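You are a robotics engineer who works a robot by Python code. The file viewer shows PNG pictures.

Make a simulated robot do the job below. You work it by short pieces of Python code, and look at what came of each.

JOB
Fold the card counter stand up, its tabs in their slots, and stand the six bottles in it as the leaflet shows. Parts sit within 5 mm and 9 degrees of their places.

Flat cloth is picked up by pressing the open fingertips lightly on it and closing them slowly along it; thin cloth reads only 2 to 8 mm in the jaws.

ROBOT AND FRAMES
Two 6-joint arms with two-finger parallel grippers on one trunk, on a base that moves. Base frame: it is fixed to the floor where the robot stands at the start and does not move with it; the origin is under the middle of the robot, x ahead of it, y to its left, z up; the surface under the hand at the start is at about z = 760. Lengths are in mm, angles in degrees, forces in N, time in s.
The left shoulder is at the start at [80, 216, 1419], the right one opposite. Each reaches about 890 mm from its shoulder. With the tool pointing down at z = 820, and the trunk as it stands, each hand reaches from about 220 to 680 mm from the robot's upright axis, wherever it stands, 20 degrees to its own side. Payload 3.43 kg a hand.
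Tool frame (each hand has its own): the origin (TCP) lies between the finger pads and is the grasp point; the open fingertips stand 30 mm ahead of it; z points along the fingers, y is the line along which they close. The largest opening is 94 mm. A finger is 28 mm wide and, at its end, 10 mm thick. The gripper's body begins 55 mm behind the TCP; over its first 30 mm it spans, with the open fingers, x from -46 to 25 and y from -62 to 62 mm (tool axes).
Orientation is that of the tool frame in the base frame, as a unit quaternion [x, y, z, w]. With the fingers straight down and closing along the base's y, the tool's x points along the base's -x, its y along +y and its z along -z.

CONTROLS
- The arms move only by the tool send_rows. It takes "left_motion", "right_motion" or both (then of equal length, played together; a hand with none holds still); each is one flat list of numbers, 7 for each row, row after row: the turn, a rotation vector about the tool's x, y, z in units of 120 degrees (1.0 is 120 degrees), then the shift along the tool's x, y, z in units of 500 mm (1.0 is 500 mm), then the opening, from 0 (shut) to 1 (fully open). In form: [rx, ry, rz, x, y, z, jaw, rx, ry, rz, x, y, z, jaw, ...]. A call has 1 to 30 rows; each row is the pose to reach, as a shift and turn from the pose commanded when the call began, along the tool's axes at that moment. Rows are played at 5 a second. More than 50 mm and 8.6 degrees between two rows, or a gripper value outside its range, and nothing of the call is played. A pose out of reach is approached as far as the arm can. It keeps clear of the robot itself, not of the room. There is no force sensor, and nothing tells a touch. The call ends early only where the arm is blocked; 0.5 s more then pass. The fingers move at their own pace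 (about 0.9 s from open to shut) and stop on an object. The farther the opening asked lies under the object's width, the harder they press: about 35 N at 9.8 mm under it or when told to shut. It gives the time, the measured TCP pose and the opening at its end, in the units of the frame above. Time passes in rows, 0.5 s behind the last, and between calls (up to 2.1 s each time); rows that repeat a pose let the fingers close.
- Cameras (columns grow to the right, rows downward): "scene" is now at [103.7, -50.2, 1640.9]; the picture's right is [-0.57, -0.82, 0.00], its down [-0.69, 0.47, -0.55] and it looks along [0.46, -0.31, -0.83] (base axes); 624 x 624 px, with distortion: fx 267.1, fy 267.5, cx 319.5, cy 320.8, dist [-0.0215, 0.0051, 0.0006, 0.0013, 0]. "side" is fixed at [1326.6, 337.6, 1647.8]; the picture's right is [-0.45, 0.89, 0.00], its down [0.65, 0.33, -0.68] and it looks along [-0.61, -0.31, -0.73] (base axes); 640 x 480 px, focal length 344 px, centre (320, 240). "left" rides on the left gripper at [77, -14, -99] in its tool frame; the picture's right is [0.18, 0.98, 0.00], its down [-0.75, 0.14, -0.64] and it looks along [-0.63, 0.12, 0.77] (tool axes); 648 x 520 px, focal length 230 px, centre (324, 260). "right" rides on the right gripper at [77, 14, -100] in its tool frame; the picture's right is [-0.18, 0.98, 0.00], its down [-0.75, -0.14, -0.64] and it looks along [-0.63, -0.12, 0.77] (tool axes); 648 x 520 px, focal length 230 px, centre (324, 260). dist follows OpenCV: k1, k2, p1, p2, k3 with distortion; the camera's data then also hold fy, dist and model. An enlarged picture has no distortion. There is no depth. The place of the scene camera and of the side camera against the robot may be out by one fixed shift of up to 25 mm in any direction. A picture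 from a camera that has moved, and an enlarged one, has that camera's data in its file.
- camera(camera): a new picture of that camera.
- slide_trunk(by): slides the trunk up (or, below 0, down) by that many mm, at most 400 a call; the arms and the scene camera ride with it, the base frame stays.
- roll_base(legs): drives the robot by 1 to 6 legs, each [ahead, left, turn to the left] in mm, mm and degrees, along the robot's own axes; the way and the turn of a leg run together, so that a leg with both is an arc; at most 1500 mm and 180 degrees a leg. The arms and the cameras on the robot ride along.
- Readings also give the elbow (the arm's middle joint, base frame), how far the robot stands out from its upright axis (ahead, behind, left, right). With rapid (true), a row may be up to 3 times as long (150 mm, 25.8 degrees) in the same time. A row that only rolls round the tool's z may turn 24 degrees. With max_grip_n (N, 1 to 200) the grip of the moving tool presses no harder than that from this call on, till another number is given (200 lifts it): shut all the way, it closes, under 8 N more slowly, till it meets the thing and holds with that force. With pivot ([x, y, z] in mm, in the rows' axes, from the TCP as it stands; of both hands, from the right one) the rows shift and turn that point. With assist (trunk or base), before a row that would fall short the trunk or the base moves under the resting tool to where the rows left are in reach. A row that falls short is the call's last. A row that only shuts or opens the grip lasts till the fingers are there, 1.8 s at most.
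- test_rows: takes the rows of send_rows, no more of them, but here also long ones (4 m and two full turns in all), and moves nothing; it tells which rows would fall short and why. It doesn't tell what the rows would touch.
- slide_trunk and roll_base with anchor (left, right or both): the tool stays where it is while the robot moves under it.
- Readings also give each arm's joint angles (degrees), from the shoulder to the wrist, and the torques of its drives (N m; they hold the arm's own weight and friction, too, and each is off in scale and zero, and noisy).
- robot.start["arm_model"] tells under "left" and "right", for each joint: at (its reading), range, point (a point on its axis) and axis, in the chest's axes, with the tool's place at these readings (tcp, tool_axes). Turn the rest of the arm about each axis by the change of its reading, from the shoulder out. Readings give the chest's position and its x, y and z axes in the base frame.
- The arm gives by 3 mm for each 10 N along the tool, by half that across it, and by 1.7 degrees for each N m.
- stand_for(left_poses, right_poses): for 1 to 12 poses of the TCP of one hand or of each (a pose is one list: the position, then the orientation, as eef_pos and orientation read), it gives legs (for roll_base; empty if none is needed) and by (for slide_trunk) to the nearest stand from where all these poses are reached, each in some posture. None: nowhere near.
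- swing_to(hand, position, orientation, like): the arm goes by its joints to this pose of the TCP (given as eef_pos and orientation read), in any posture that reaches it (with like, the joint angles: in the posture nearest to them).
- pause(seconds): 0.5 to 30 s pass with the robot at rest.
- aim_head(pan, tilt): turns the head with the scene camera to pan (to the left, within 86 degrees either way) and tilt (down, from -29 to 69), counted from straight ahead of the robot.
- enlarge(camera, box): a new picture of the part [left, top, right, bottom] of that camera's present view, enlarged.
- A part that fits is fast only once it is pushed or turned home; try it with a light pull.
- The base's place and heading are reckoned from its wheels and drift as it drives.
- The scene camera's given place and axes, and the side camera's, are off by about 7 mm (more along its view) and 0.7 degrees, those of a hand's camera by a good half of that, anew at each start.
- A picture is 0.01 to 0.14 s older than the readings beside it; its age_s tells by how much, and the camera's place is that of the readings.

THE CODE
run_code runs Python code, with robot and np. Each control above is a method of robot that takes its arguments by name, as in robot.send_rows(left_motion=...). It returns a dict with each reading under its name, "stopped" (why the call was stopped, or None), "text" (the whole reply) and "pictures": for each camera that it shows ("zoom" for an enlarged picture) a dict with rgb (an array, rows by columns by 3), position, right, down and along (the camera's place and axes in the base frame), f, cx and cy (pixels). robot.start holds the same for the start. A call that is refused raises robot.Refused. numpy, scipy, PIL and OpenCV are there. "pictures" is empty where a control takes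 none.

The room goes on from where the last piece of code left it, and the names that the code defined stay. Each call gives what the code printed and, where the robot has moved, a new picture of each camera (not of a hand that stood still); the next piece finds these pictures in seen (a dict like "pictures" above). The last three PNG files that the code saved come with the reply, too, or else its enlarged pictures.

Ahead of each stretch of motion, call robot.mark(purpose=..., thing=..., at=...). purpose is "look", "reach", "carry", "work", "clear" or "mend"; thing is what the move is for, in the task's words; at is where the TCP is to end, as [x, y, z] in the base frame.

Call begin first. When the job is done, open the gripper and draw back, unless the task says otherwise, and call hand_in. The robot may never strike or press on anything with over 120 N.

Request:
begin()

```text
The code runs in /workdir/runs/start0.
clock: 0.0
left_eef_pos: [529.9, 464.2, 999.3]
left_orientation: [0.0, 1.0, -0.001, 0.001]
left_gripper_width: 93.9
left_joint angles: [28.9, 28.6, 0.0, 83.7, 0.0, -112.3, -28.9]
left_joint torques: [-0.14, 14.06, 1.24, 4.76, -0.11, -0.08, -0.09]
left_elbow: [262.3, 312.7, 1118.1]
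right_eef_pos: [550.2, -334.8, 971.7]
right_orientation: [0.001, 1.0, 0.0, 0.0]
right_gripper_width: 93.9
right_joint angles: [14.3, 22.8, 0.0, 87.9, 0.0, -110.7, -14.3]
right_joint torques: [0.08, 15.53, -0.6, 7.78, -0.04, -0.06, 0.03]
right_elbow: [249.7, -260.5, 1101.0]
trunk travel left (down, up): [-750.0, 90.0]
robot x, y, heading: [1.2, -3.1, -0.0]
stands out: [596.0, 332.0, 526.0, 397.0]
chest position: [0.4, -0.6, 1418.1]
chest axes: [[1.0, 0.0, -0.0003], [0.0, 1.0, 0.0], [0.0003, 0.0, 1.0]]
head pan, tilt: [-34.4, 56.4]
at 0 s; pictures: scene, right, left, side
```

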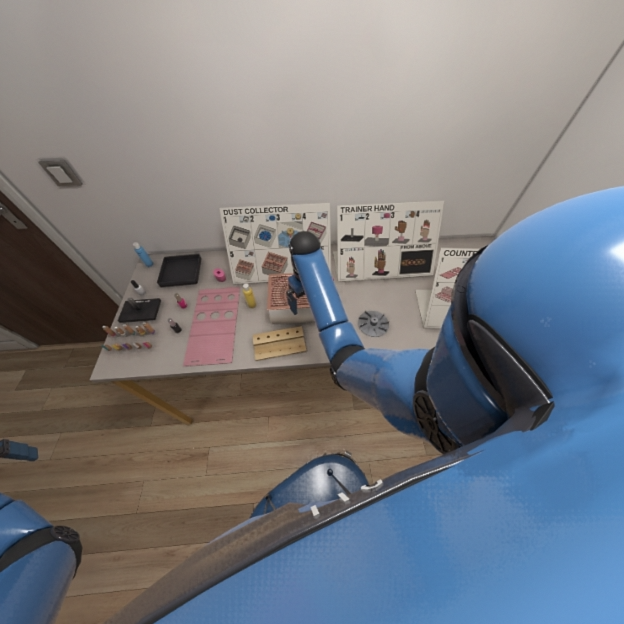

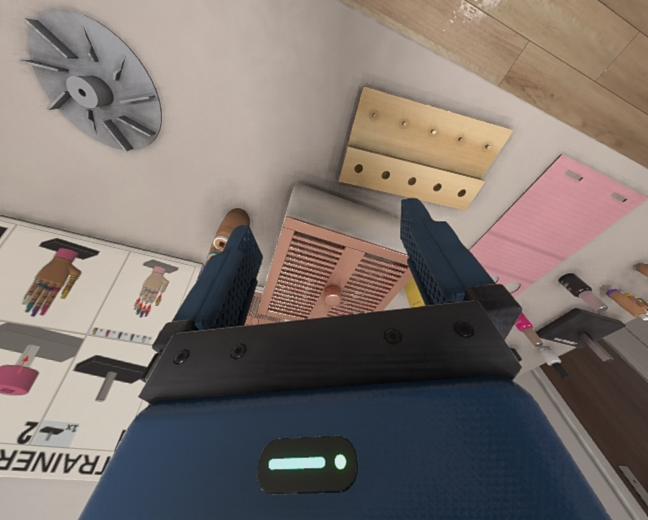

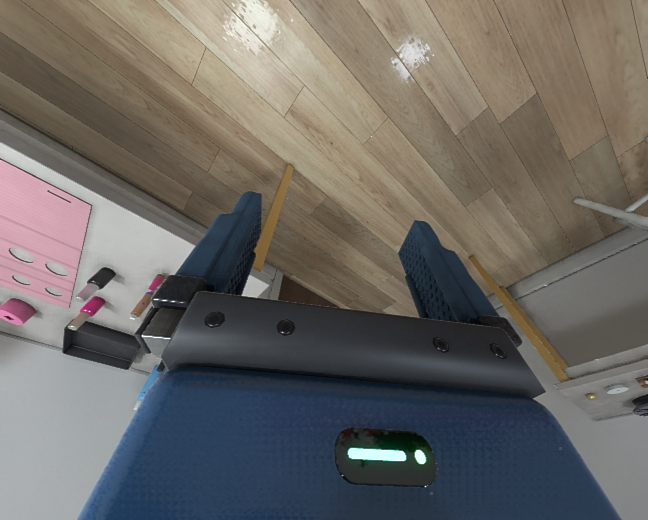

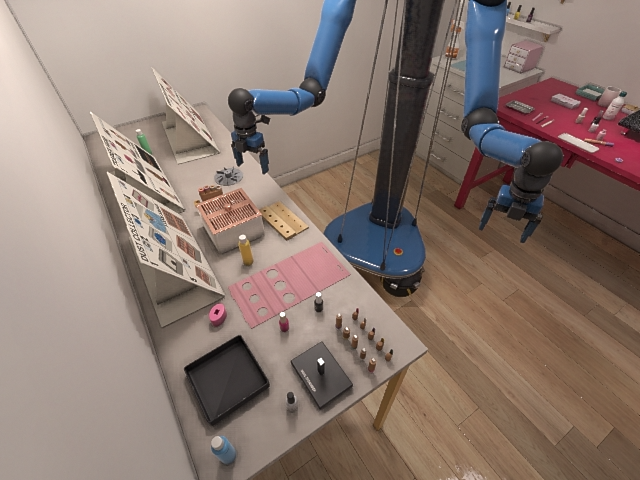

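```python
import numpy as np, cv2
from PIL import Image
print(robot.start.keys())
print(robot.start['arm_model'])
print(robot.start['pictures'].keys())
r=robot.enlarge(camera='scene',box=[400,220,520,340])
r=robot.enlarge(camera='scene',box=[100,230,280,410])
r=robot.enlarge(camera='side',box=[200,220,380,355])
print(r['text'])
print({k:v for k,v in r['pictures']['zoom'].items() if k!='rgb'}, r['pictures']['zoom']['rgb'].shape)
```

```text
dict_keys(['stopped', 'text', 'clock', 'left_eef_pos', 'left_orientation', 'left_gripper_width', 'left_joint angles', 'left_joint torques', 'left_elbow', 'right_eef_pos', 'right_orientation', 'right_gripper_width', 'right_joint angles', 'right_joint torques', 'right_elbow', 'trunk travel left (down, up)', 'robot x, y, heading', 'stands out', 'chest position', 'chest axes', 'head pan, tilt', 'pictures', 'arm_model'])
{'left': {'at': [28.92, 28.6, 0.0, 83.67, 0.0, -112.27, -28.92], 'range': [[-107.0, 107.0], [-66.0, 124.0], [0.0, 0.0], [2.0, 147.0], [-164.0, 164.0], [-115.0, 115.0], [-172.0, 172.0]], 'point': [[79.6, 215.6, 102.1], [79.6, 215.6, 0.2], [125.2, 240.8, -95.2], [260.0, 315.2, -300.2], [354.6, 367.4, -295.9], [529.5, 464.1, -214.1], [529.5, 464.1, -284.1]], 'axis': [[-0.0003, 0.0, 1.0], [0.4836, -0.8753, 0.0001], [0.0, 0.0, 0.0], [0.4836, -0.8753, 0.0001], [-0.8099, -0.4475, -0.3792], [0.4836, -0.8753, 0.0], [-0.0003, -0.0001, 1.0]], 'slides': [False, False, False, False, False, False, False], 'tcp': [529.6, 464.1, -419.1], 'tool_axes': [[-1.0, 0.0, -0.0003], [0.0, 1.0, 0.0001], [0.0003, 0.0001, -1.0]]}, 'right': {'at': [14.26, 22.76, 0.0, 87.93, -0.01, -110.69, -14.26], 'range': [[-107.0, 107.0], [-66.0, 124.0], [0.0, 0.0], [2.0, 147.0], [-164.0, 164.0], [-115.0, 115.0], [-172.0, 172.0]], 'point': [[79.6, -215.7, 102.1], [79.6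, -215.7, 0.2], [120.4, -226.0, -100.0], [248.7, -258.6, -319.6], [353.5, -285.3, -318.3], [549.3, -335.0, -242.0], [549.3, -335.0, -312.0]], 'axis': [[0.0003, 0.0, -1.0], [-0.2464, -0.9692, -0.0001], [0.0, 0.0, 0.0], [-0.2464, -0.9692, -0.0001], [0.9066, -0.2305, 0.3536], [-0.2464, -0.9692, 0.0], [0.0003, -0.0001, -1.0]], 'slides': [False, False, False, False, False, False, False], 'tcp': [549.3, -335.0, -447.0], 'tool_axes': [[-1.0, 0.0001, -0.0003], [0.0001, 1.0, -0.0001], [0.0003, -0.0001, -1.0]]}}
dict_keys(['scene', 'right', 'left', 'side'])
3.56 times; it has an f, cx and cy of its own
{'position': array([1326.6,  337.6, 1647.8]), 'right': array([-0.4528,  0.8916,  0.    ]), 'down': array([ 0.6535,  0.3319, -0.6803]), 'along': array([-0.6065, -0.308 , -0.733 ]), 'f': 1222.8, 'cx': 426.7, 'cy': 71.1, 'age_s': 0.098} (480, 640, 3)
at 0 s; pictures: 002_zoom.png, 003_zoom.png, 004_zoom.png
```

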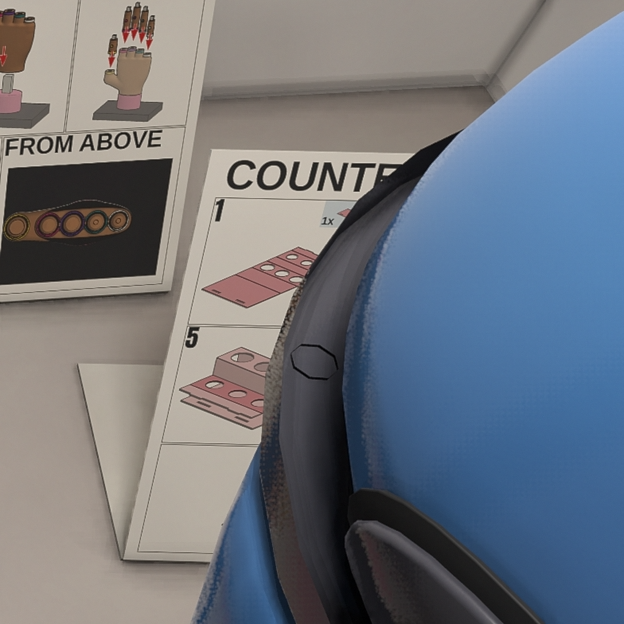

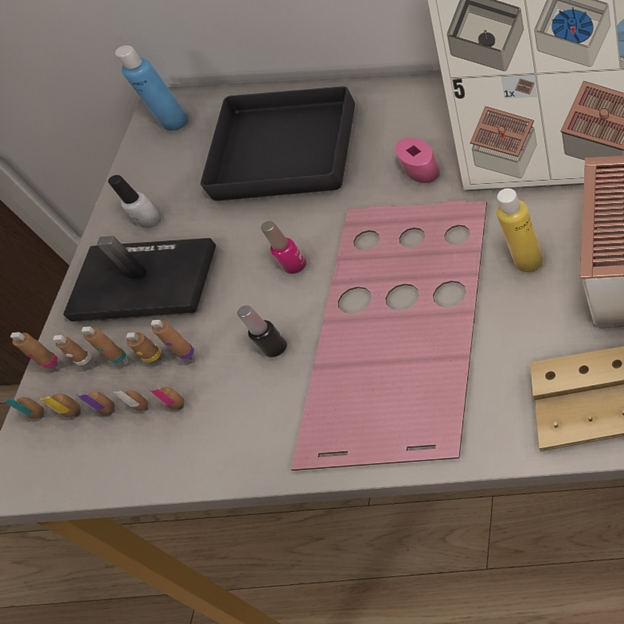

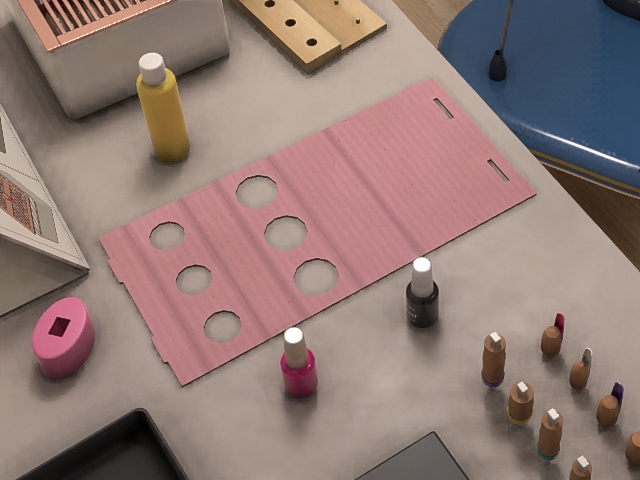

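```python
r=robot.enlarge(camera='side',box=[120,60,260,165])
r=robot.enlarge(camera='side',box=[80,100,300,265])
r=robot.enlarge(camera='side',box=[160,300,440,480])
```

```text
at 0 s; pictures: 005_zoom.png, 006_zoom.png, 007_zoom.png
```

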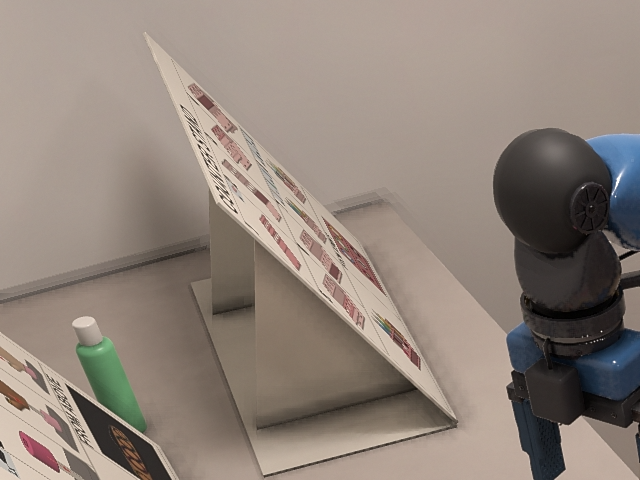

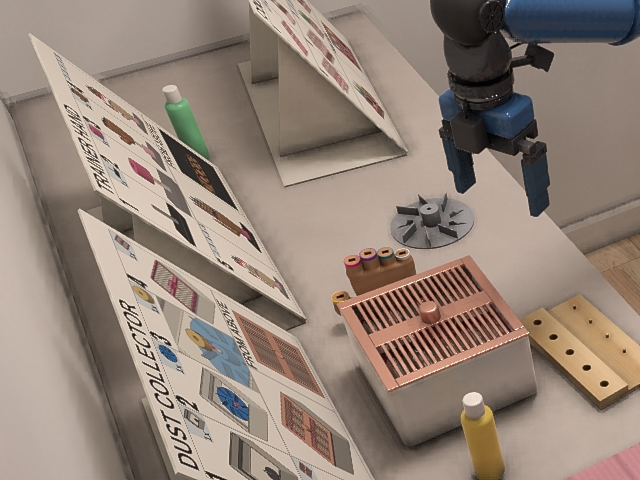

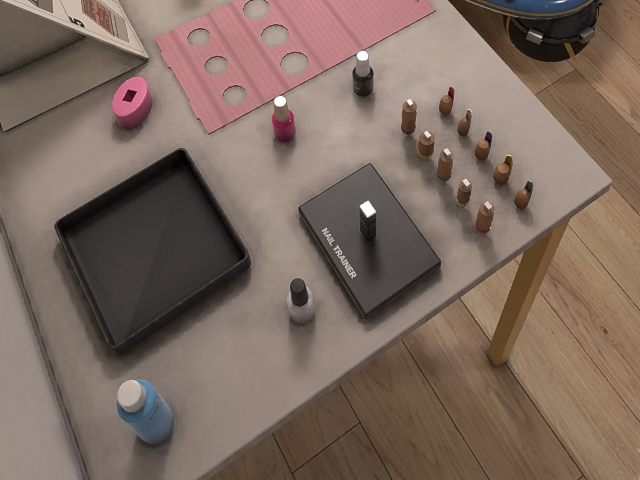

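```python
from scipy.spatial.transform import Rotation as R
np.set_printoptions(precision=1,suppress=True)
def ray(p,u,v):
    fx=p['f']; fy=p.get('fy',fx)
    if p.get('dist') is not None:
        K=np.array([[fx,0,p['cx']],[0,fy,p['cy']],[0,0,1.]])
        xy=cv2.undistortPoints(np.array([[[u,v]]],float),K,np.array(p['dist'],float))[0,0]
    else: xy=np.array([(u-p['cx'])/fx,(v-p['cy'])/fy])
    d=np.array(p['along'])+xy[0]*np.array(p['right'])+xy[1]*np.array(p['down'])
    return np.array(p['position'],float),d/np.linalg.norm(d)
def hit(p,u,v,z=760):
    o,d=ray(p,u,v); return o+d*(z-o[2])/d[2]
def proj(p,X):
    X=np.array(X,float)-p['position']
    c=np.array([X@p['right'],X@p['down'],X@p['along']])
    fx=p['f']; fy=p.get('fy',fx)
    if p.get('dist') is not None:
        K=np.array([[fx,0,p['cx']],[0,fy,p['cy']],[0,0,1.]])
        return cv2.projectPoints(c[None],np.zeros(3),np.zeros(3),K,np.array(p['dist'],float))[0][0,0]
    return np.array([p['cx']+fx*c[0]/c[2],p['cy']+fy*c[1]/c[2]])
def tri(*obs):
    A=np.zeros((3,3));b=np.zeros(3);rs=[]
    for p,u,v in obs:
        o,d=ray(p,u,v);M=np.eye(3)-np.outer(d,d);A+=M;b+=M@o;rs.append((o,M))
    X=np.linalg.solve(A,b)
    return X,[round(float(np.linalg.norm(M@(X-o))),1) for o,M in rs]
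S0=robot.start['pictures']
print({k:v for k,v in S0['scene'].items() if k!='rgb'})
zs=robot.enlarge(camera='scene',box=[100,230,280,410])['pictures']['zoom']
zd=robot.enlarge(camera='side',box=[200,220,380,355])['pictures']['zoom']
for a,b in [((292,469),(536,195)),((459,457),(432,77)),((486,202),(99,238)),((347,208),(183,385))]:
    print(tri((zs,*a),(zd,*b)),hit(zs,*a),hit(zd,*b))
for n,uv in dict(tabFL=(90,380),tabF2=(330,366),tabBL=(135,253),leafL=(425,327),leafback=(416,290),fan=(374,323)).items(): print(n,hit(S0['scene'],*uv))
for n,uv in dict(tabFL=(427,350),tabfar=(203,103),leafFL=(220,153),leafBL=(177,164),green=(149,154),blue=(228,456),yellow=(248,262)).items(): print(n,hit(S0['side'],*uv))
```

```text
{'position': array([ 103.7,  -50.2, 1640.9]), 'right': array([-0.6, -0.8,  0. ]), 'down': array([-0.7,  0.5, -0.6]), 'along': array([ 0.5, -0.3, -0.8]), 'f': 267.1, 'cx': 319.5, 'cy': 320.8, 'fy': 267.5, 'dist': array([-0.,  0.,  0.,  0.,  0.]), 'model': 'radial', 'age_s': 0.091}
(array([693.2, 127.3, 773.9]), [1.9, 1.9]) [702. 132. 760.] [683.7 122.1 760. ]
(array([608.1, -20. , 774.1]), [1.4, 1.4]) [615.7 -18.2 760. ] [596.7 -27.2 760. ]
(array([ 908.7, -190.9,  776.4]), [0.7, 0.7]) [ 923.5 -192.8  760. ] [ 900.9 -201.7  760. ]
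(array([993.4, -44.3, 780.3]), [0.8, 0.8]) [1013.9  -43.4  760. ] [985.7 -54.1 760. ]
tabFL [835.8 423.1 760. ]
tabF2 [ 405.4 -302.4  760. ]
tabBL [1413.7  133.3  760. ]
leafL [ 328.8 -704.   760. ]
leafback [ 482.2 -811.9  760. ]
fan [ 455.7 -551.6  760. ]
tabFL [823.8 408.2 760. ]
tabfar [  -43.2 -1091.3   760. ]
leafFL [ 313.3 -693.2  760. ]
leafBL [ 469.3 -808.4  760. ]
green [ 467.4 -978.4  760. ]
blue [1269.3   78.9  760. ]
yellow [ 789.4 -203.7  760. ]
at 0 s; pictures: 008_zoom.png, 009_zoom.png
```

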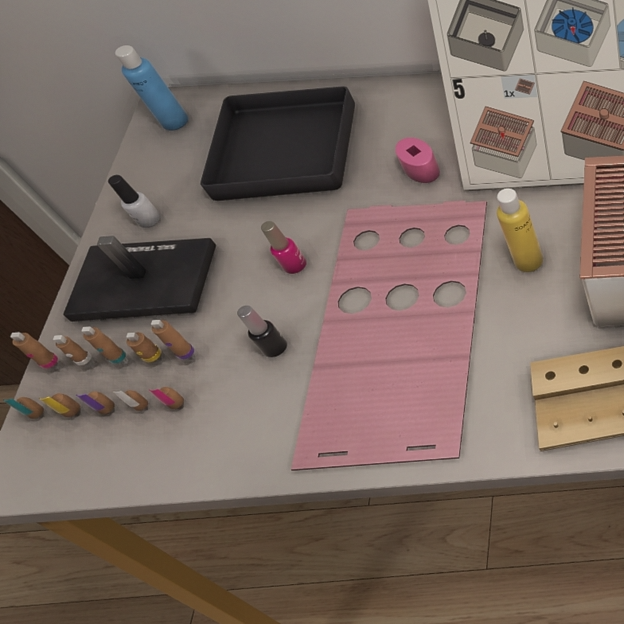

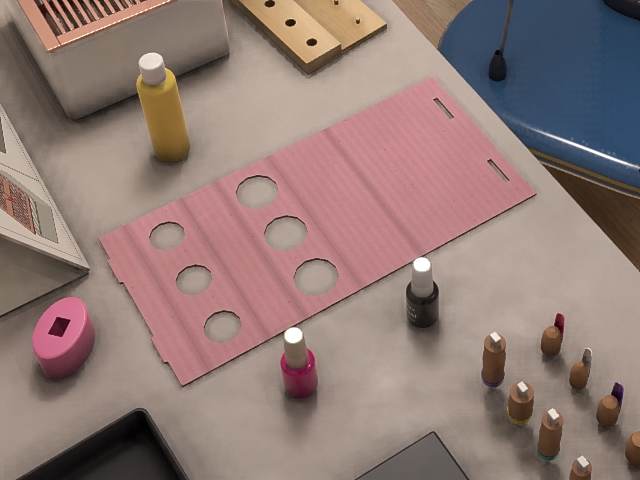

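```python
robot.mark(purpose='look',thing='leaflet',at=[302,-569,972])
r=robot.roll_base(legs=[[0,0,-30.5]])
print(r['text'])
r=robot.aim_head(pan=-35,tilt=42)
print(r['text'])
```

```text
clock: 2.1
left_eef_pos: [694.7, 121.7, 999.4]
left_orientation: [0.271, 0.963, 0.0, 0.0]
left_gripper_width: 93.9
left_joint angles: [28.9, 28.6, 0.0, 83.7, 0.0, -112.3, -28.9]
left_joint torques: [-0.33, 13.28, 1.27, 5.15, 0.05, -0.05, -0.06]
left_elbow: [384.2, 133.3, 1120.6]
right_eef_pos: [297.1, -571.4, 970.1]
right_orientation: [0.27, 0.963, 0.0, 0.001]
right_gripper_width: 93.9
right_joint angles: [14.3, 22.8, 0.0, 87.9, 0.0, -110.7, -14.3]
right_joint torques: [0.12, 16.5, -0.39, 7.26, -0.08, -0.03, 0.02]
right_elbow: [76.6, -348.7, 1098.9]
trunk travel left (down, up): [-750.0, 90.0]
robot x, y, heading: [-2.5, 1.9, -31.3]
stands out: [596.0, 392.0, 527.0, 396.0]
chest position: [1.4, -0.3, 1417.9]
chest axes: [[0.8543, -0.5198, -0.0003], [0.5198, 0.8543, -0.0006], [0.0006, 0.0004, 1.0]]
head pan, tilt: [-34.4, 56.4]
clock: 3.2
left_eef_pos: [694.4, 121.5, 999.7]
left_orientation: [0.271, 0.963, 0.0, 0.0]
left_gripper_width: 93.9
left_joint angles: [28.9, 28.6, 0.0, 83.7, 0.0, -112.3, -28.9]
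left_joint torques: [0.17, 14.01, 1.28, 4.54, -0.06, -0.03, -0.02]
left_elbow: [384.2, 133.3, 1120.6]
right_eef_pos: [297.2, -571.9, 969.9]
right_orientation: [0.27, 0.963, 0.0, 0.001]
right_gripper_width: 93.9
right_joint angles: [14.3, 22.8, 0.0, 87.9, 0.0, -110.7, -14.3]
right_joint torques: [0.24, 15.32, -0.32, 7.48, -0.02, -0.01, 0.03]
right_elbow: [76.5, -349.2, 1099.4]
trunk travel left (down, up): [-750.0, 90.0]
robot x, y, heading: [-2.6, 1.9, -31.3]
stands out: [596.0, 392.0, 526.0, 397.0]
chest position: [-0.1, 0.1, 1419.8]
chest axes: [[0.8546, -0.5192, -0.0003], [0.5192, 0.8546, 0.0], [0.0003, -0.0001, 1.0]]
head pan, tilt: [-35.0, 42.1]
at 3 s; pictures: scene, right, left, side
```

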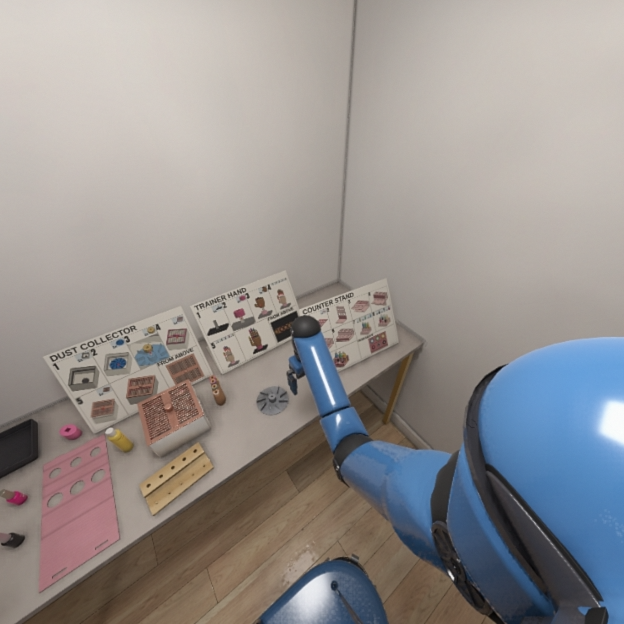

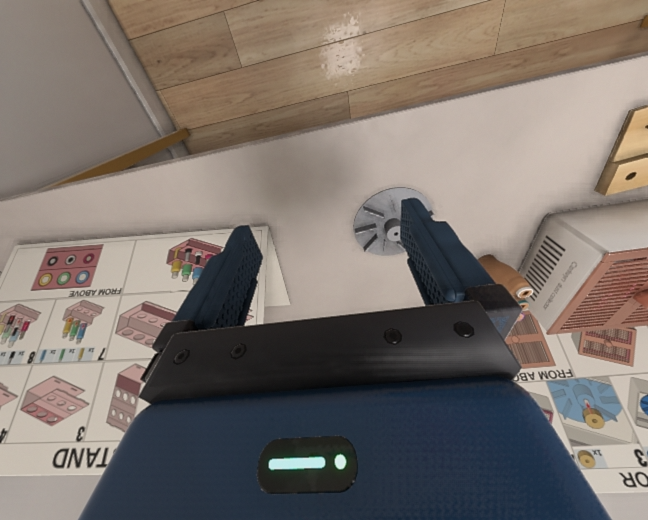

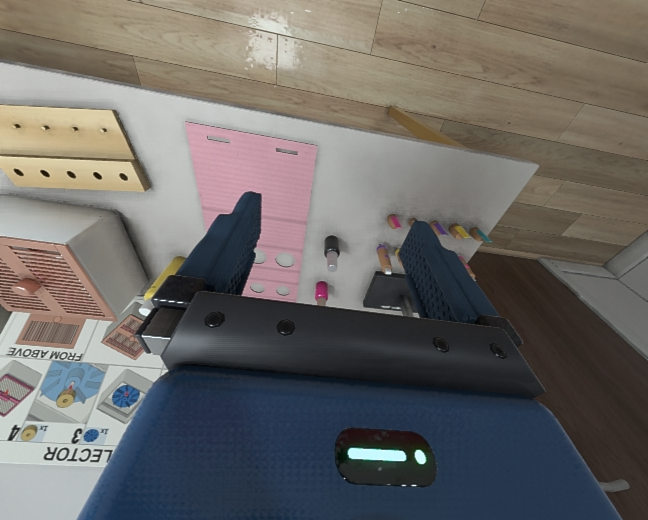

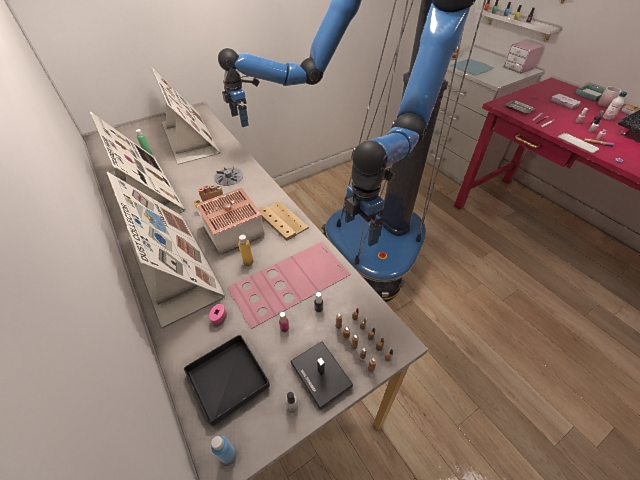

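```python
S1=dict(seen)
za=robot.enlarge(camera='scene',box=[295,270,405,380])['pictures']['zoom']
zb=robot.enlarge(camera='right',box=[0,220,180,365])['pictures']['zoom']
zc=robot.enlarge(camera='right',box=[0,335,180,480])['pictures']['zoom']
Image.fromarray(za['rgb']).resize((1248,1248),Image.LANCZOS).save('a.png')
Image.fromarray(zb['rgb'][::-1,::-1]).resize((1296,1040),Image.LANCZOS).save('b.png')
Image.fromarray(zc['rgb'][::-1,::-1]).resize((1296,1040),Image.LANCZOS).save('c.png')
```

```text
at 3 s; pictures: a.png, b.png, c.png
```

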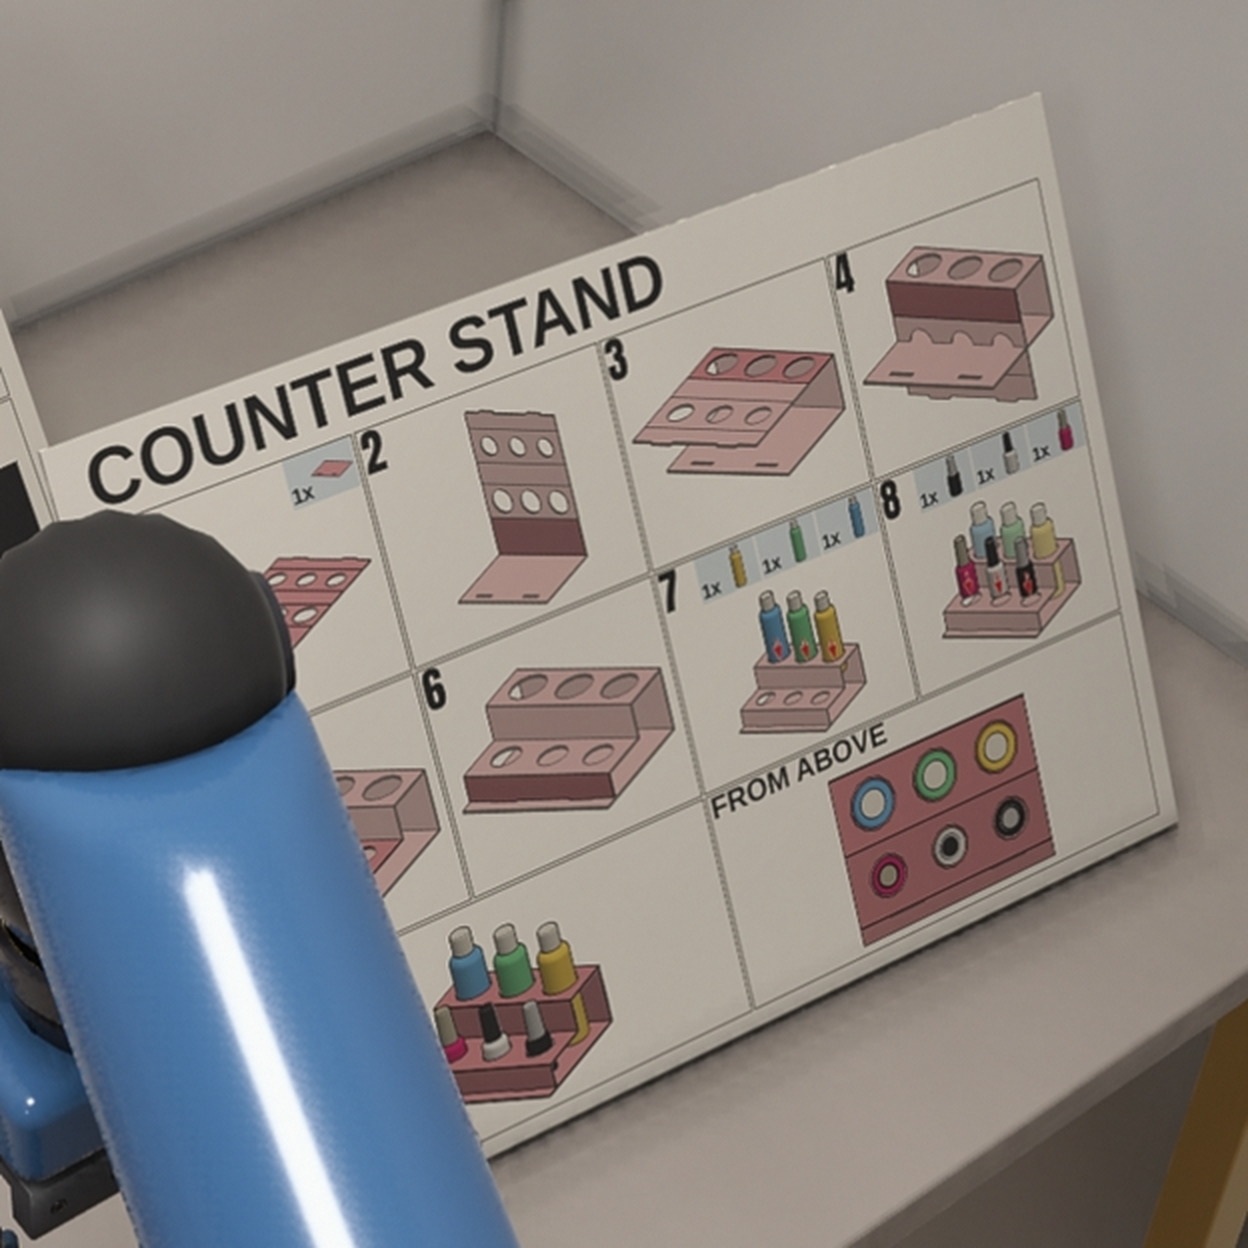

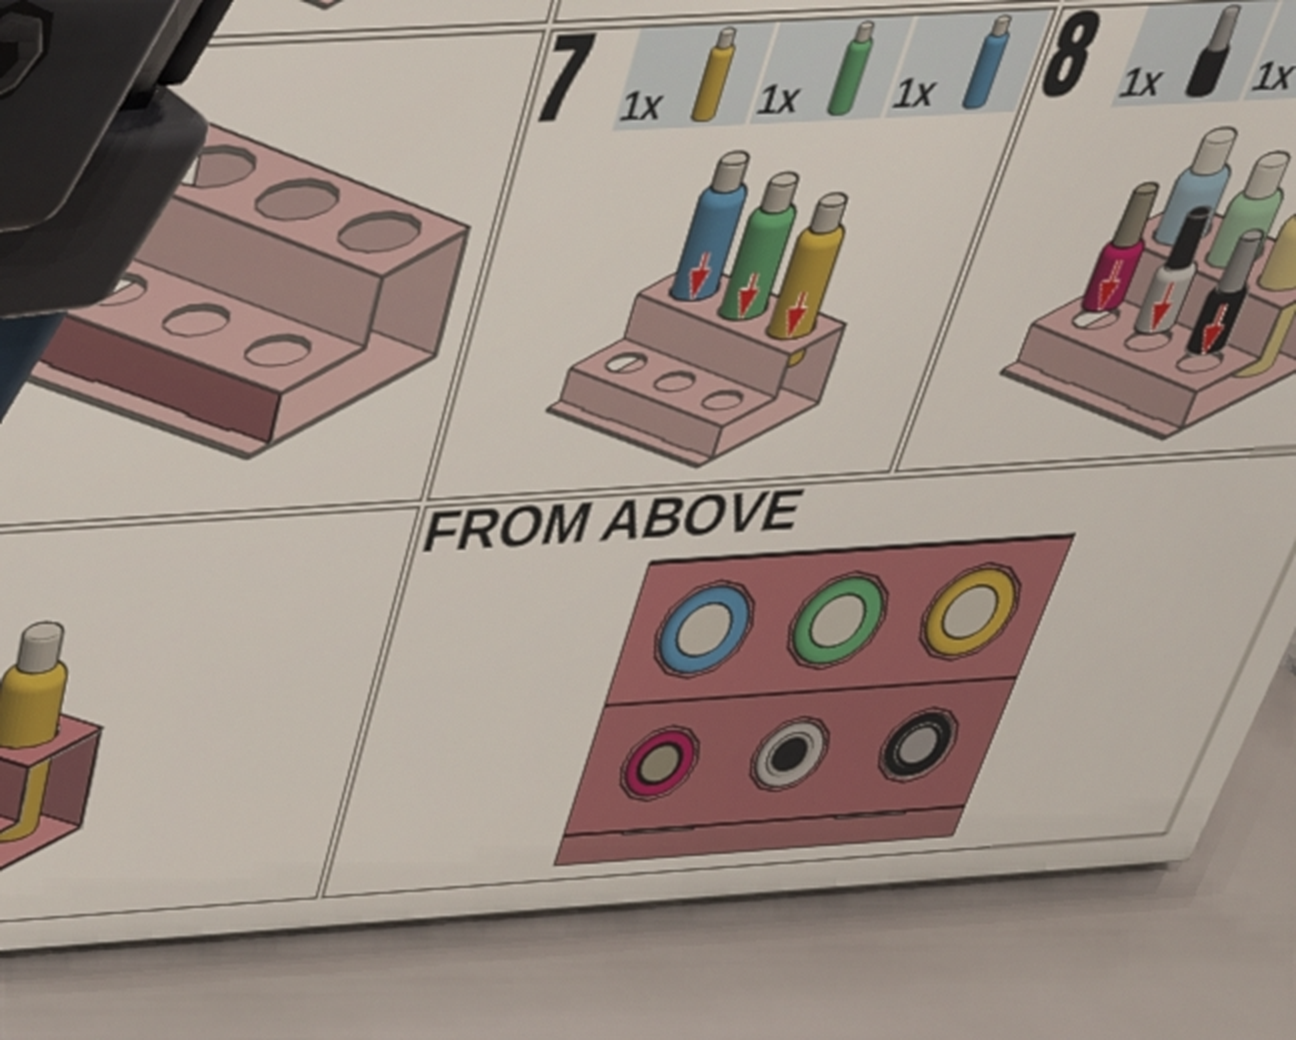

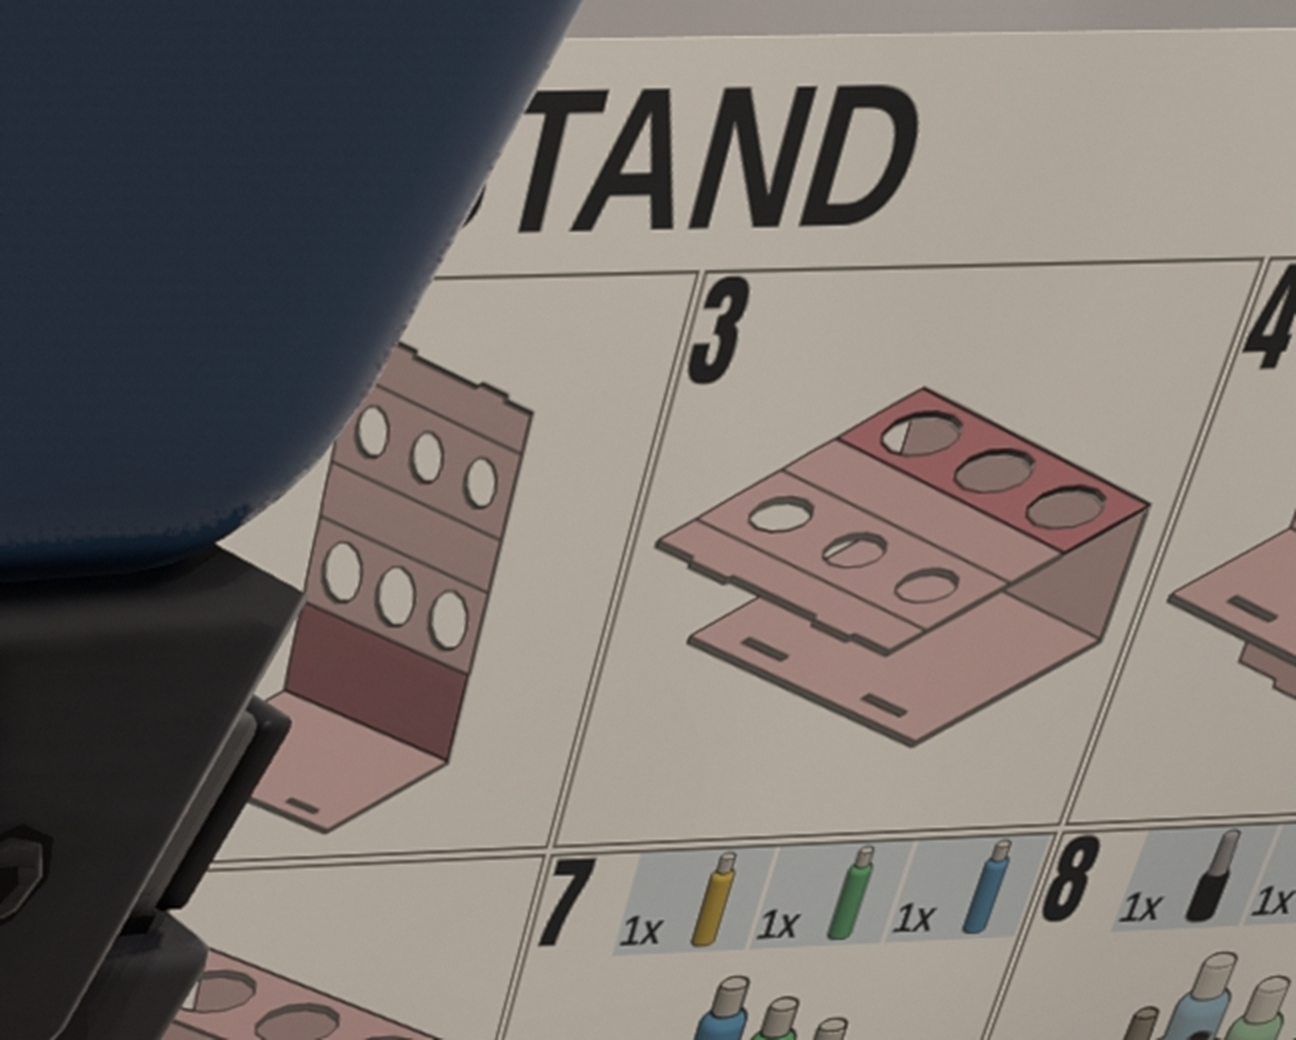

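```python
l1=robot.enlarge(camera='left',box=[160,110,360,310])['pictures']['zoom']
l2=robot.enlarge(camera='left',box=[255,115,335,180])['pictures']['zoom']
s2=robot.enlarge(camera='side',box=[215,255,322,335])['pictures']['zoom']
def big(p,name,k=2): Image.fromarray(p['rgb']).resize((p['rgb'].shape[1]*k,p['rgb'].shape[0]*k),Image.LANCZOS).save(name)
big(l1,'a.png');big(l2,'b.png');big(s2,'c.png')
print(l1['rgb'].shape,l2['rgb'].shape,s2['rgb'].shape)
```

```text
(520, 648, 3) (520, 648, 3) (480, 640, 3)
at 3 s; pictures: a.png, b.png, c.png
```

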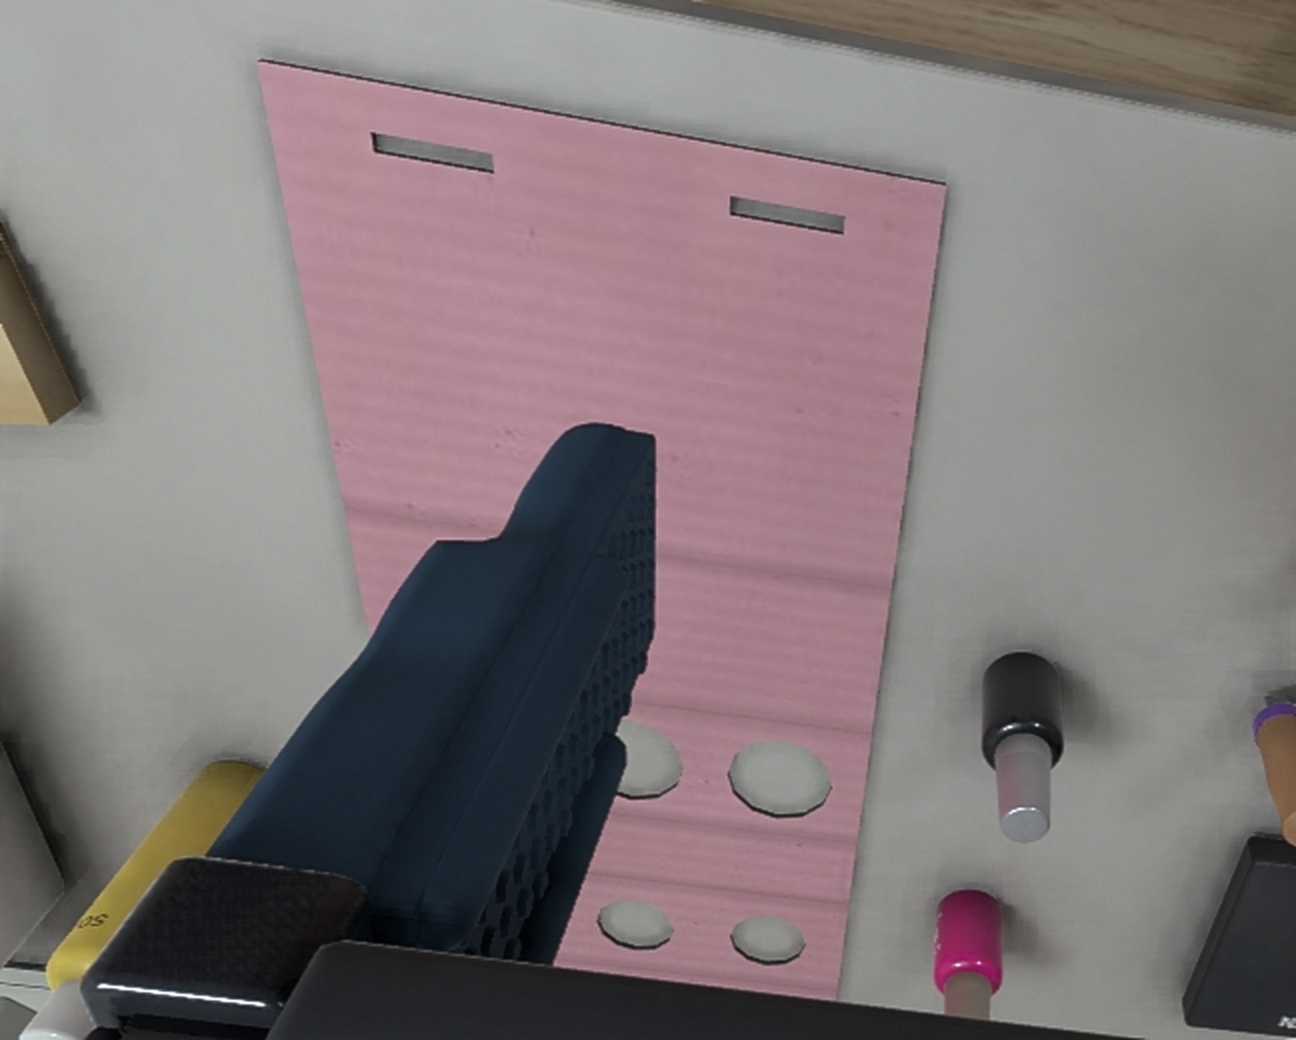

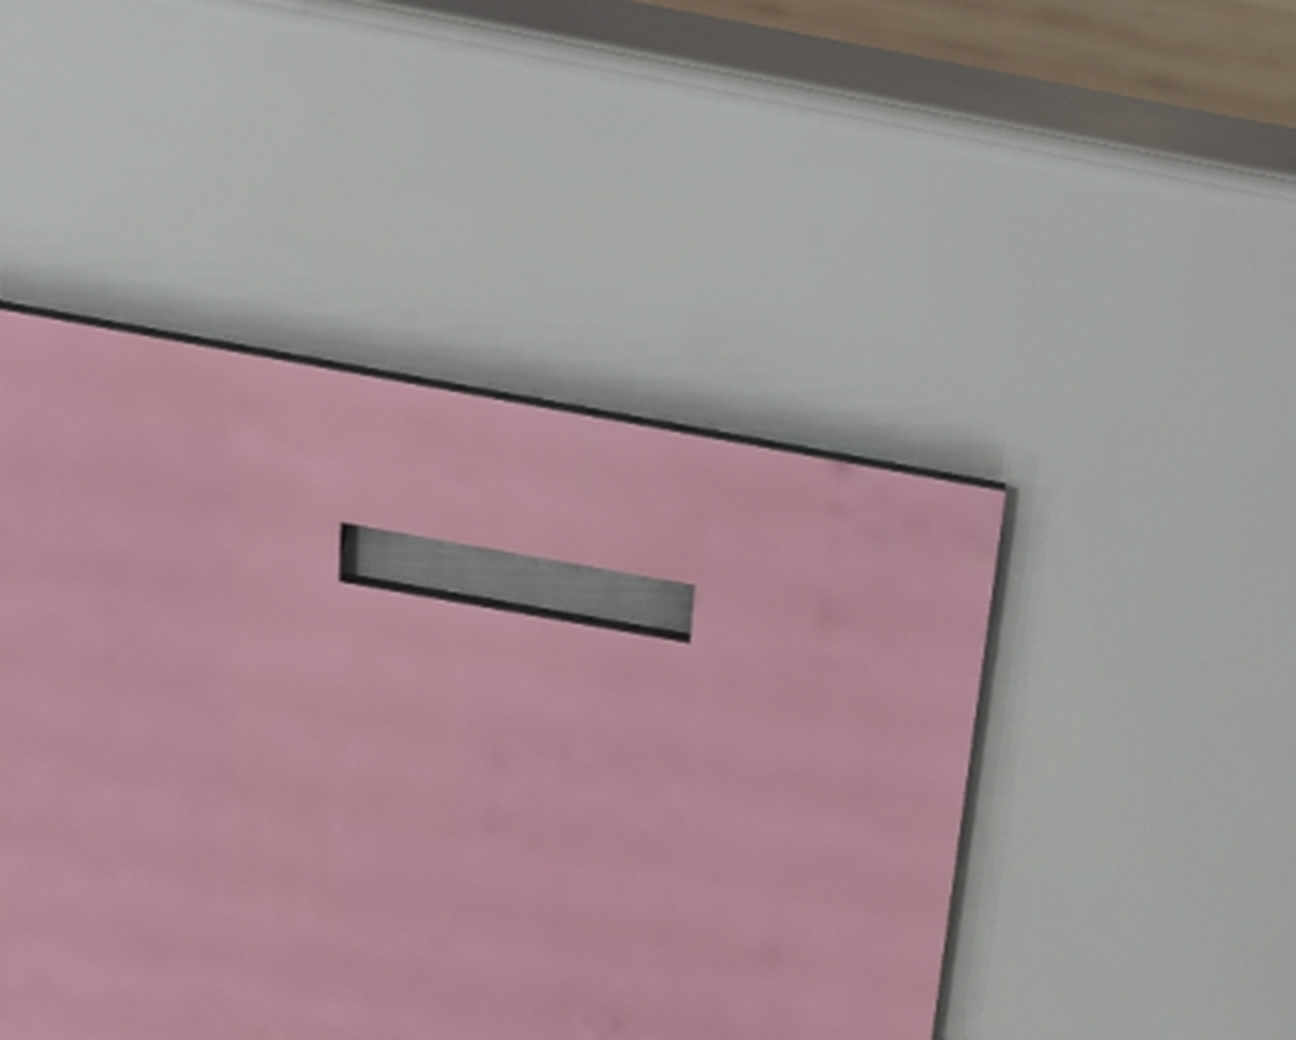

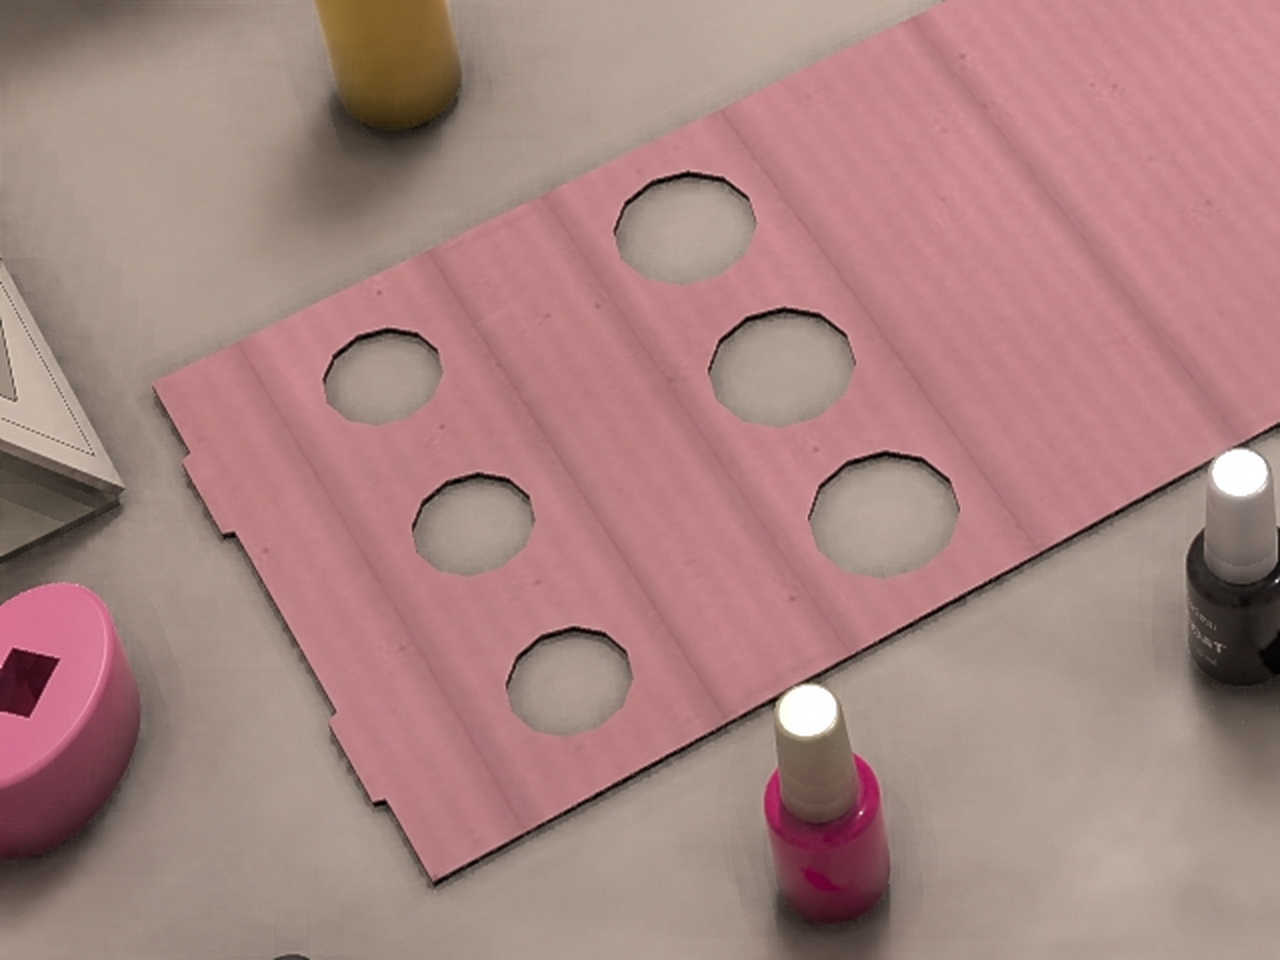

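```python
th=np.radians(-30.5)
RT=R.from_euler('z',th).as_matrix()   # table frame -> base
def toT(X): return RT.T@np.array(X,float)
def frT(X): return RT@np.array(X,float)
def h2(p,u,v,z=763,k=2): return toT(hit(p,(u+.5)/k-.5,(v+.5)/k-.5,z))
print('left')
for n,uv in dict(cR=(259,62),cL=(945,185),s1a=(371,132),s1b=(493,154),s1c=(493,173),s1d=(374,152),s2a=(730,196),s2b=(845,217),s2c=(843,235),s2d=(730,215),c1=(891,590),c1R=(345,505),c2=(871,737),c3=(857,842),c4=(849,903),H3=(779,778),h3=(767,939),h2=(635,924)).items(): print(n,h2(l1,*uv))
print('side')
for n,uv in dict(fR=(153,385),fL=(435,879),t1a=(189,453),t1b=(183,458),t1c=(223,532),t1d=(233,531),t2a=(336,712),t2b=(329,720),t2c=(374,802),t2d=(385,799),c5R=(240,343),c5L=(527,828),c4R=(428,252),c4L=(727,720),c3R=(543,196),c3L=(853,652),c2R=(720,112),c2L=(1040,551),c1R=(908,20),c1L=(1243,442),H1=(685,228),H2=(782,367),H3=(884,514),h1=(382,376),h2=(473,524),h3=(569,681),Ha=(808,517),Hb=(960,511),ha=(506,686),hb=(633,677)).items(): print(n,h2(s2,*uv))
def rect(p,x0,x1,y0,y1,z,s=3):
    xs=np.arange(x1,x0,-1/s); ys=np.arange(y1,y0,-1/s)
    X,Y=np.meshgrid(xs,ys,indexing='ij')
    P=np.stack([X,Y,np.full_like(X,z)],-1)@RT.T-p['position']
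    c=np.stack([P@p['right'],P@p['down'],P@p['along']],-1)
    u=p['cx']+p['f']*c[...,0]/c[...,2]; v=p['cy']+p['f']*c[...,1]/c[...,2]
    return cv2.remap(p['rgb'],u.astype('f4'),v.astype('f4'),cv2.INTER_CUBIC)
sd=robot.enlarge(camera='side',box=[130,180,440,480])['pictures']['zoom']
im=rect(sd,470,1100,0,800,763,1.5)
for x in range(500,1100,100): cv2.line(im,(0,int((1100-x)*1.5)),(im.shape[1],int((1100-x)*1.5)),(0,255,255),1); cv2.putText(im,str(x),(2,int((1100-x)*1.5)-2),0,.5,(0,255,255))
for y in range(100,800,100): cv2.line(im,(int((800-y)*1.5),0),(int((800-y)*1.5),im.shape[0]),(0,255,255),1); cv2.putText(im,str(y),(int((800-y)*1.5)+2,14),0,.5,(0,255,255))
Image.fromarray(im).save('a.png')
```

```text
left
cR [539.4 279.4 763. ]
cL [538.4 448.2 763. ]
s1a [550.7 304.  763. ]
s1b [550.7 333.8 763. ]
s1c [555.3 333.4 763. ]
s1d [555.4 304.  763. ]
s2a [550.4 393.6 763. ]
s2b [550.5 423.5 763. ]
s2c [555.  423.4 763. ]
s2d [555.1 393.7 763. ]
c1 [660.5 449.2 763. ]
c1R [659.1 280.4 763. ]
c2 [721.5 449.6 763. ]
c3 [773.2 450.  763. ]
c4 [806.9 450.3 763. ]
H3 [746.1 418.5 763. ]
h3 [833.8 419.1 763. ]
h2 [833.8 365.7 763. ]
side
fR [879.4 286.  763. ]
fL [877.6 455.3 763. ]
t1a [879.7 310.9 763. ]
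t1b [881.6 311.5 763. ]
t1c [881.8 337.9 763. ]
t1d [879.5 339.  763. ]
t2a [878.9 401.1 763. ]
t2b [881.2 402.2 763. ]
t2c [881.3 428.7 763. ]
t2d [878.7 429.4 763. ]
c5R [855.  285.7 763. ]
c5L [853.3 454.9 763. ]
c4R [800.8 285.1 763. ]
c4L [799.4 454.5 763. ]
c3R [766.6 284.6 763. ]
c3L [764.3 454.3 763. ]
c2R [712.8 284.4 763. ]
c2L [710.5 454.  763. ]
c1R [652.9 283.4 763. ]
c1L [649.7 453.8 763. ]
H1 [739.2 314.9 763. ]
H2 [738.7 369.1 763. ]
H3 [738.3 423.2 763. ]
h1 [827.9 315.5 763. ]
h2 [827.5 369.8 763. ]
h3 [827.1 423.9 763. ]
Ha [754.9 413.6 763. ]
Hb [721.6 432.8 763. ]
ha [840.7 416.9 763. ]
hb [813.3 431.4 763. ]
at 3 s; pictures: a.png
```

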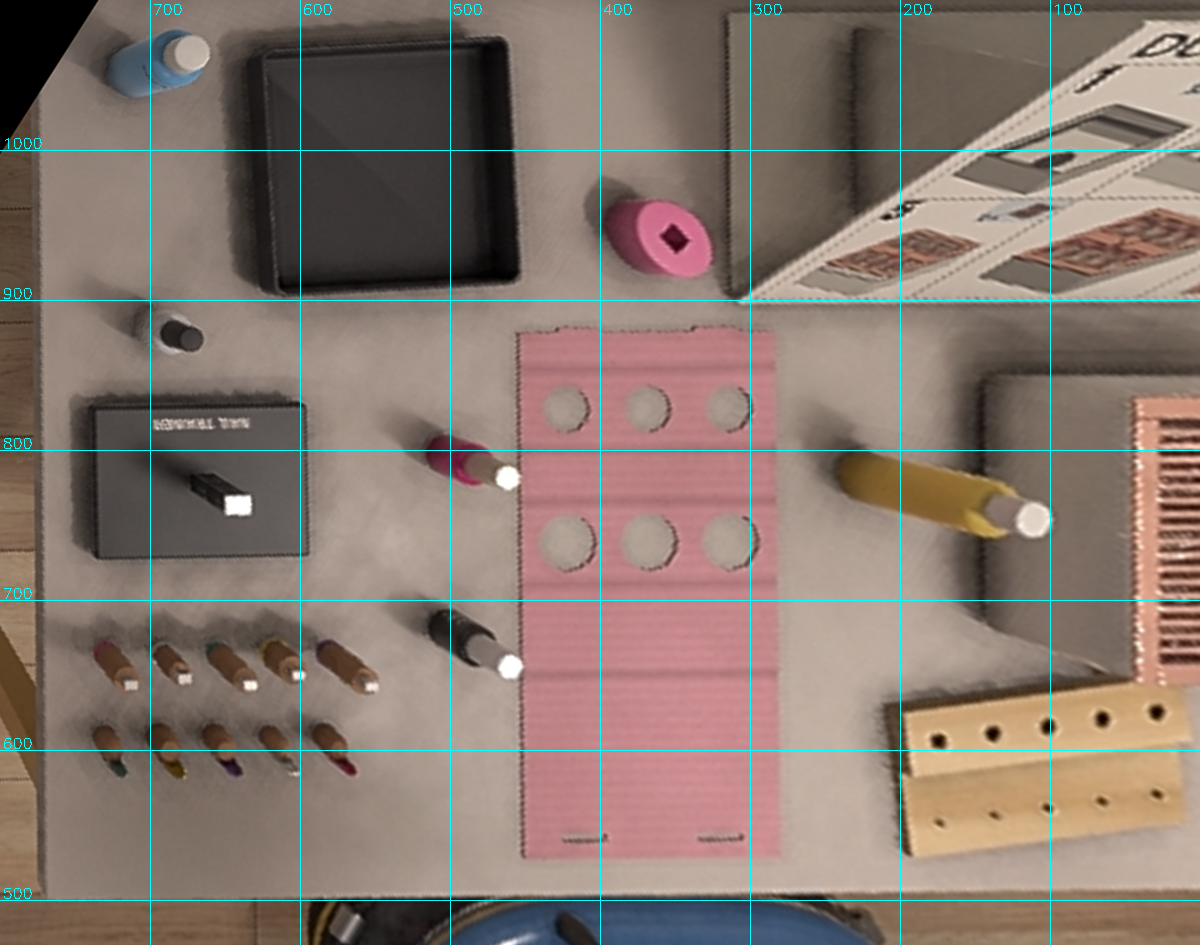

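```python
a=robot.enlarge(camera='side',box=[325,135,425,255])['pictures']['zoom']
b=robot.enlarge(camera='side',box=[190,45,295,135])['pictures']['zoom']
c=robot.enlarge(camera='scene',box=[250,310,354,414])['pictures']['zoom']
big(a,'a.png');big(b,'b.png');big(c,'c.png')
AM=robot.start['arm_model']
def fk(h,q,pts=False):
    m=AM[h];Rm=np.eye(3);t=np.zeros(3);P=[];AX=[]
    for i in range(7):
        ax=np.array(m['axis'][i]);p=np.array(m['point'][i])
        P.append(Rm@p+t);AX.append(Rm@ax)
        if i==2: continue
        Ri=R.from_rotvec(ax/np.linalg.norm(ax)*np.radians(q[i]-m['at'][i])).as_matrix()
        t=Rm@(p-Ri@p)+t;Rm=Rm@Ri
    tcp=Rm@np.array(m['tcp'])+t;Rt=Rm@np.array(m['tool_axes']).T
    return (tcp,Rt,np.array(P),np.array(AX)) if pts else (tcp,Rt)
def ik(h,p,Rt,q0,n=60):
    q=np.array(q0,float);lo,hi=np.array(AM[h]['range']).T
    for _ in range(n):
        t,Rc,P,AX=fk(h,q,True)
        e=np.r_[p-t,200*R.from_matrix(Rt@Rc.T).as_rotvec()]
        if np.linalg.norm(e)<.05:break
        J=np.vstack([np.cross(AX,t-P).T,200*AX.T])
        dq=np.degrees(J.T@np.linalg.solve(J@J.T+25*np.eye(6),e))
        dq*=min(1,15/np.abs(dq).max());q=np.clip(q+dq,lo,hi)
    return q,np.linalg.norm(e)
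print(fk('left',AM['left']['at']))
```

```text
(array([ 529.6,  464.1, -419.1]), array([[-1.,  0.,  0.],
       [ 0.,  1.,  0.],
       [-0.,  0., -1.]]))
at 3 s; pictures: a.png, b.png, c.png
```

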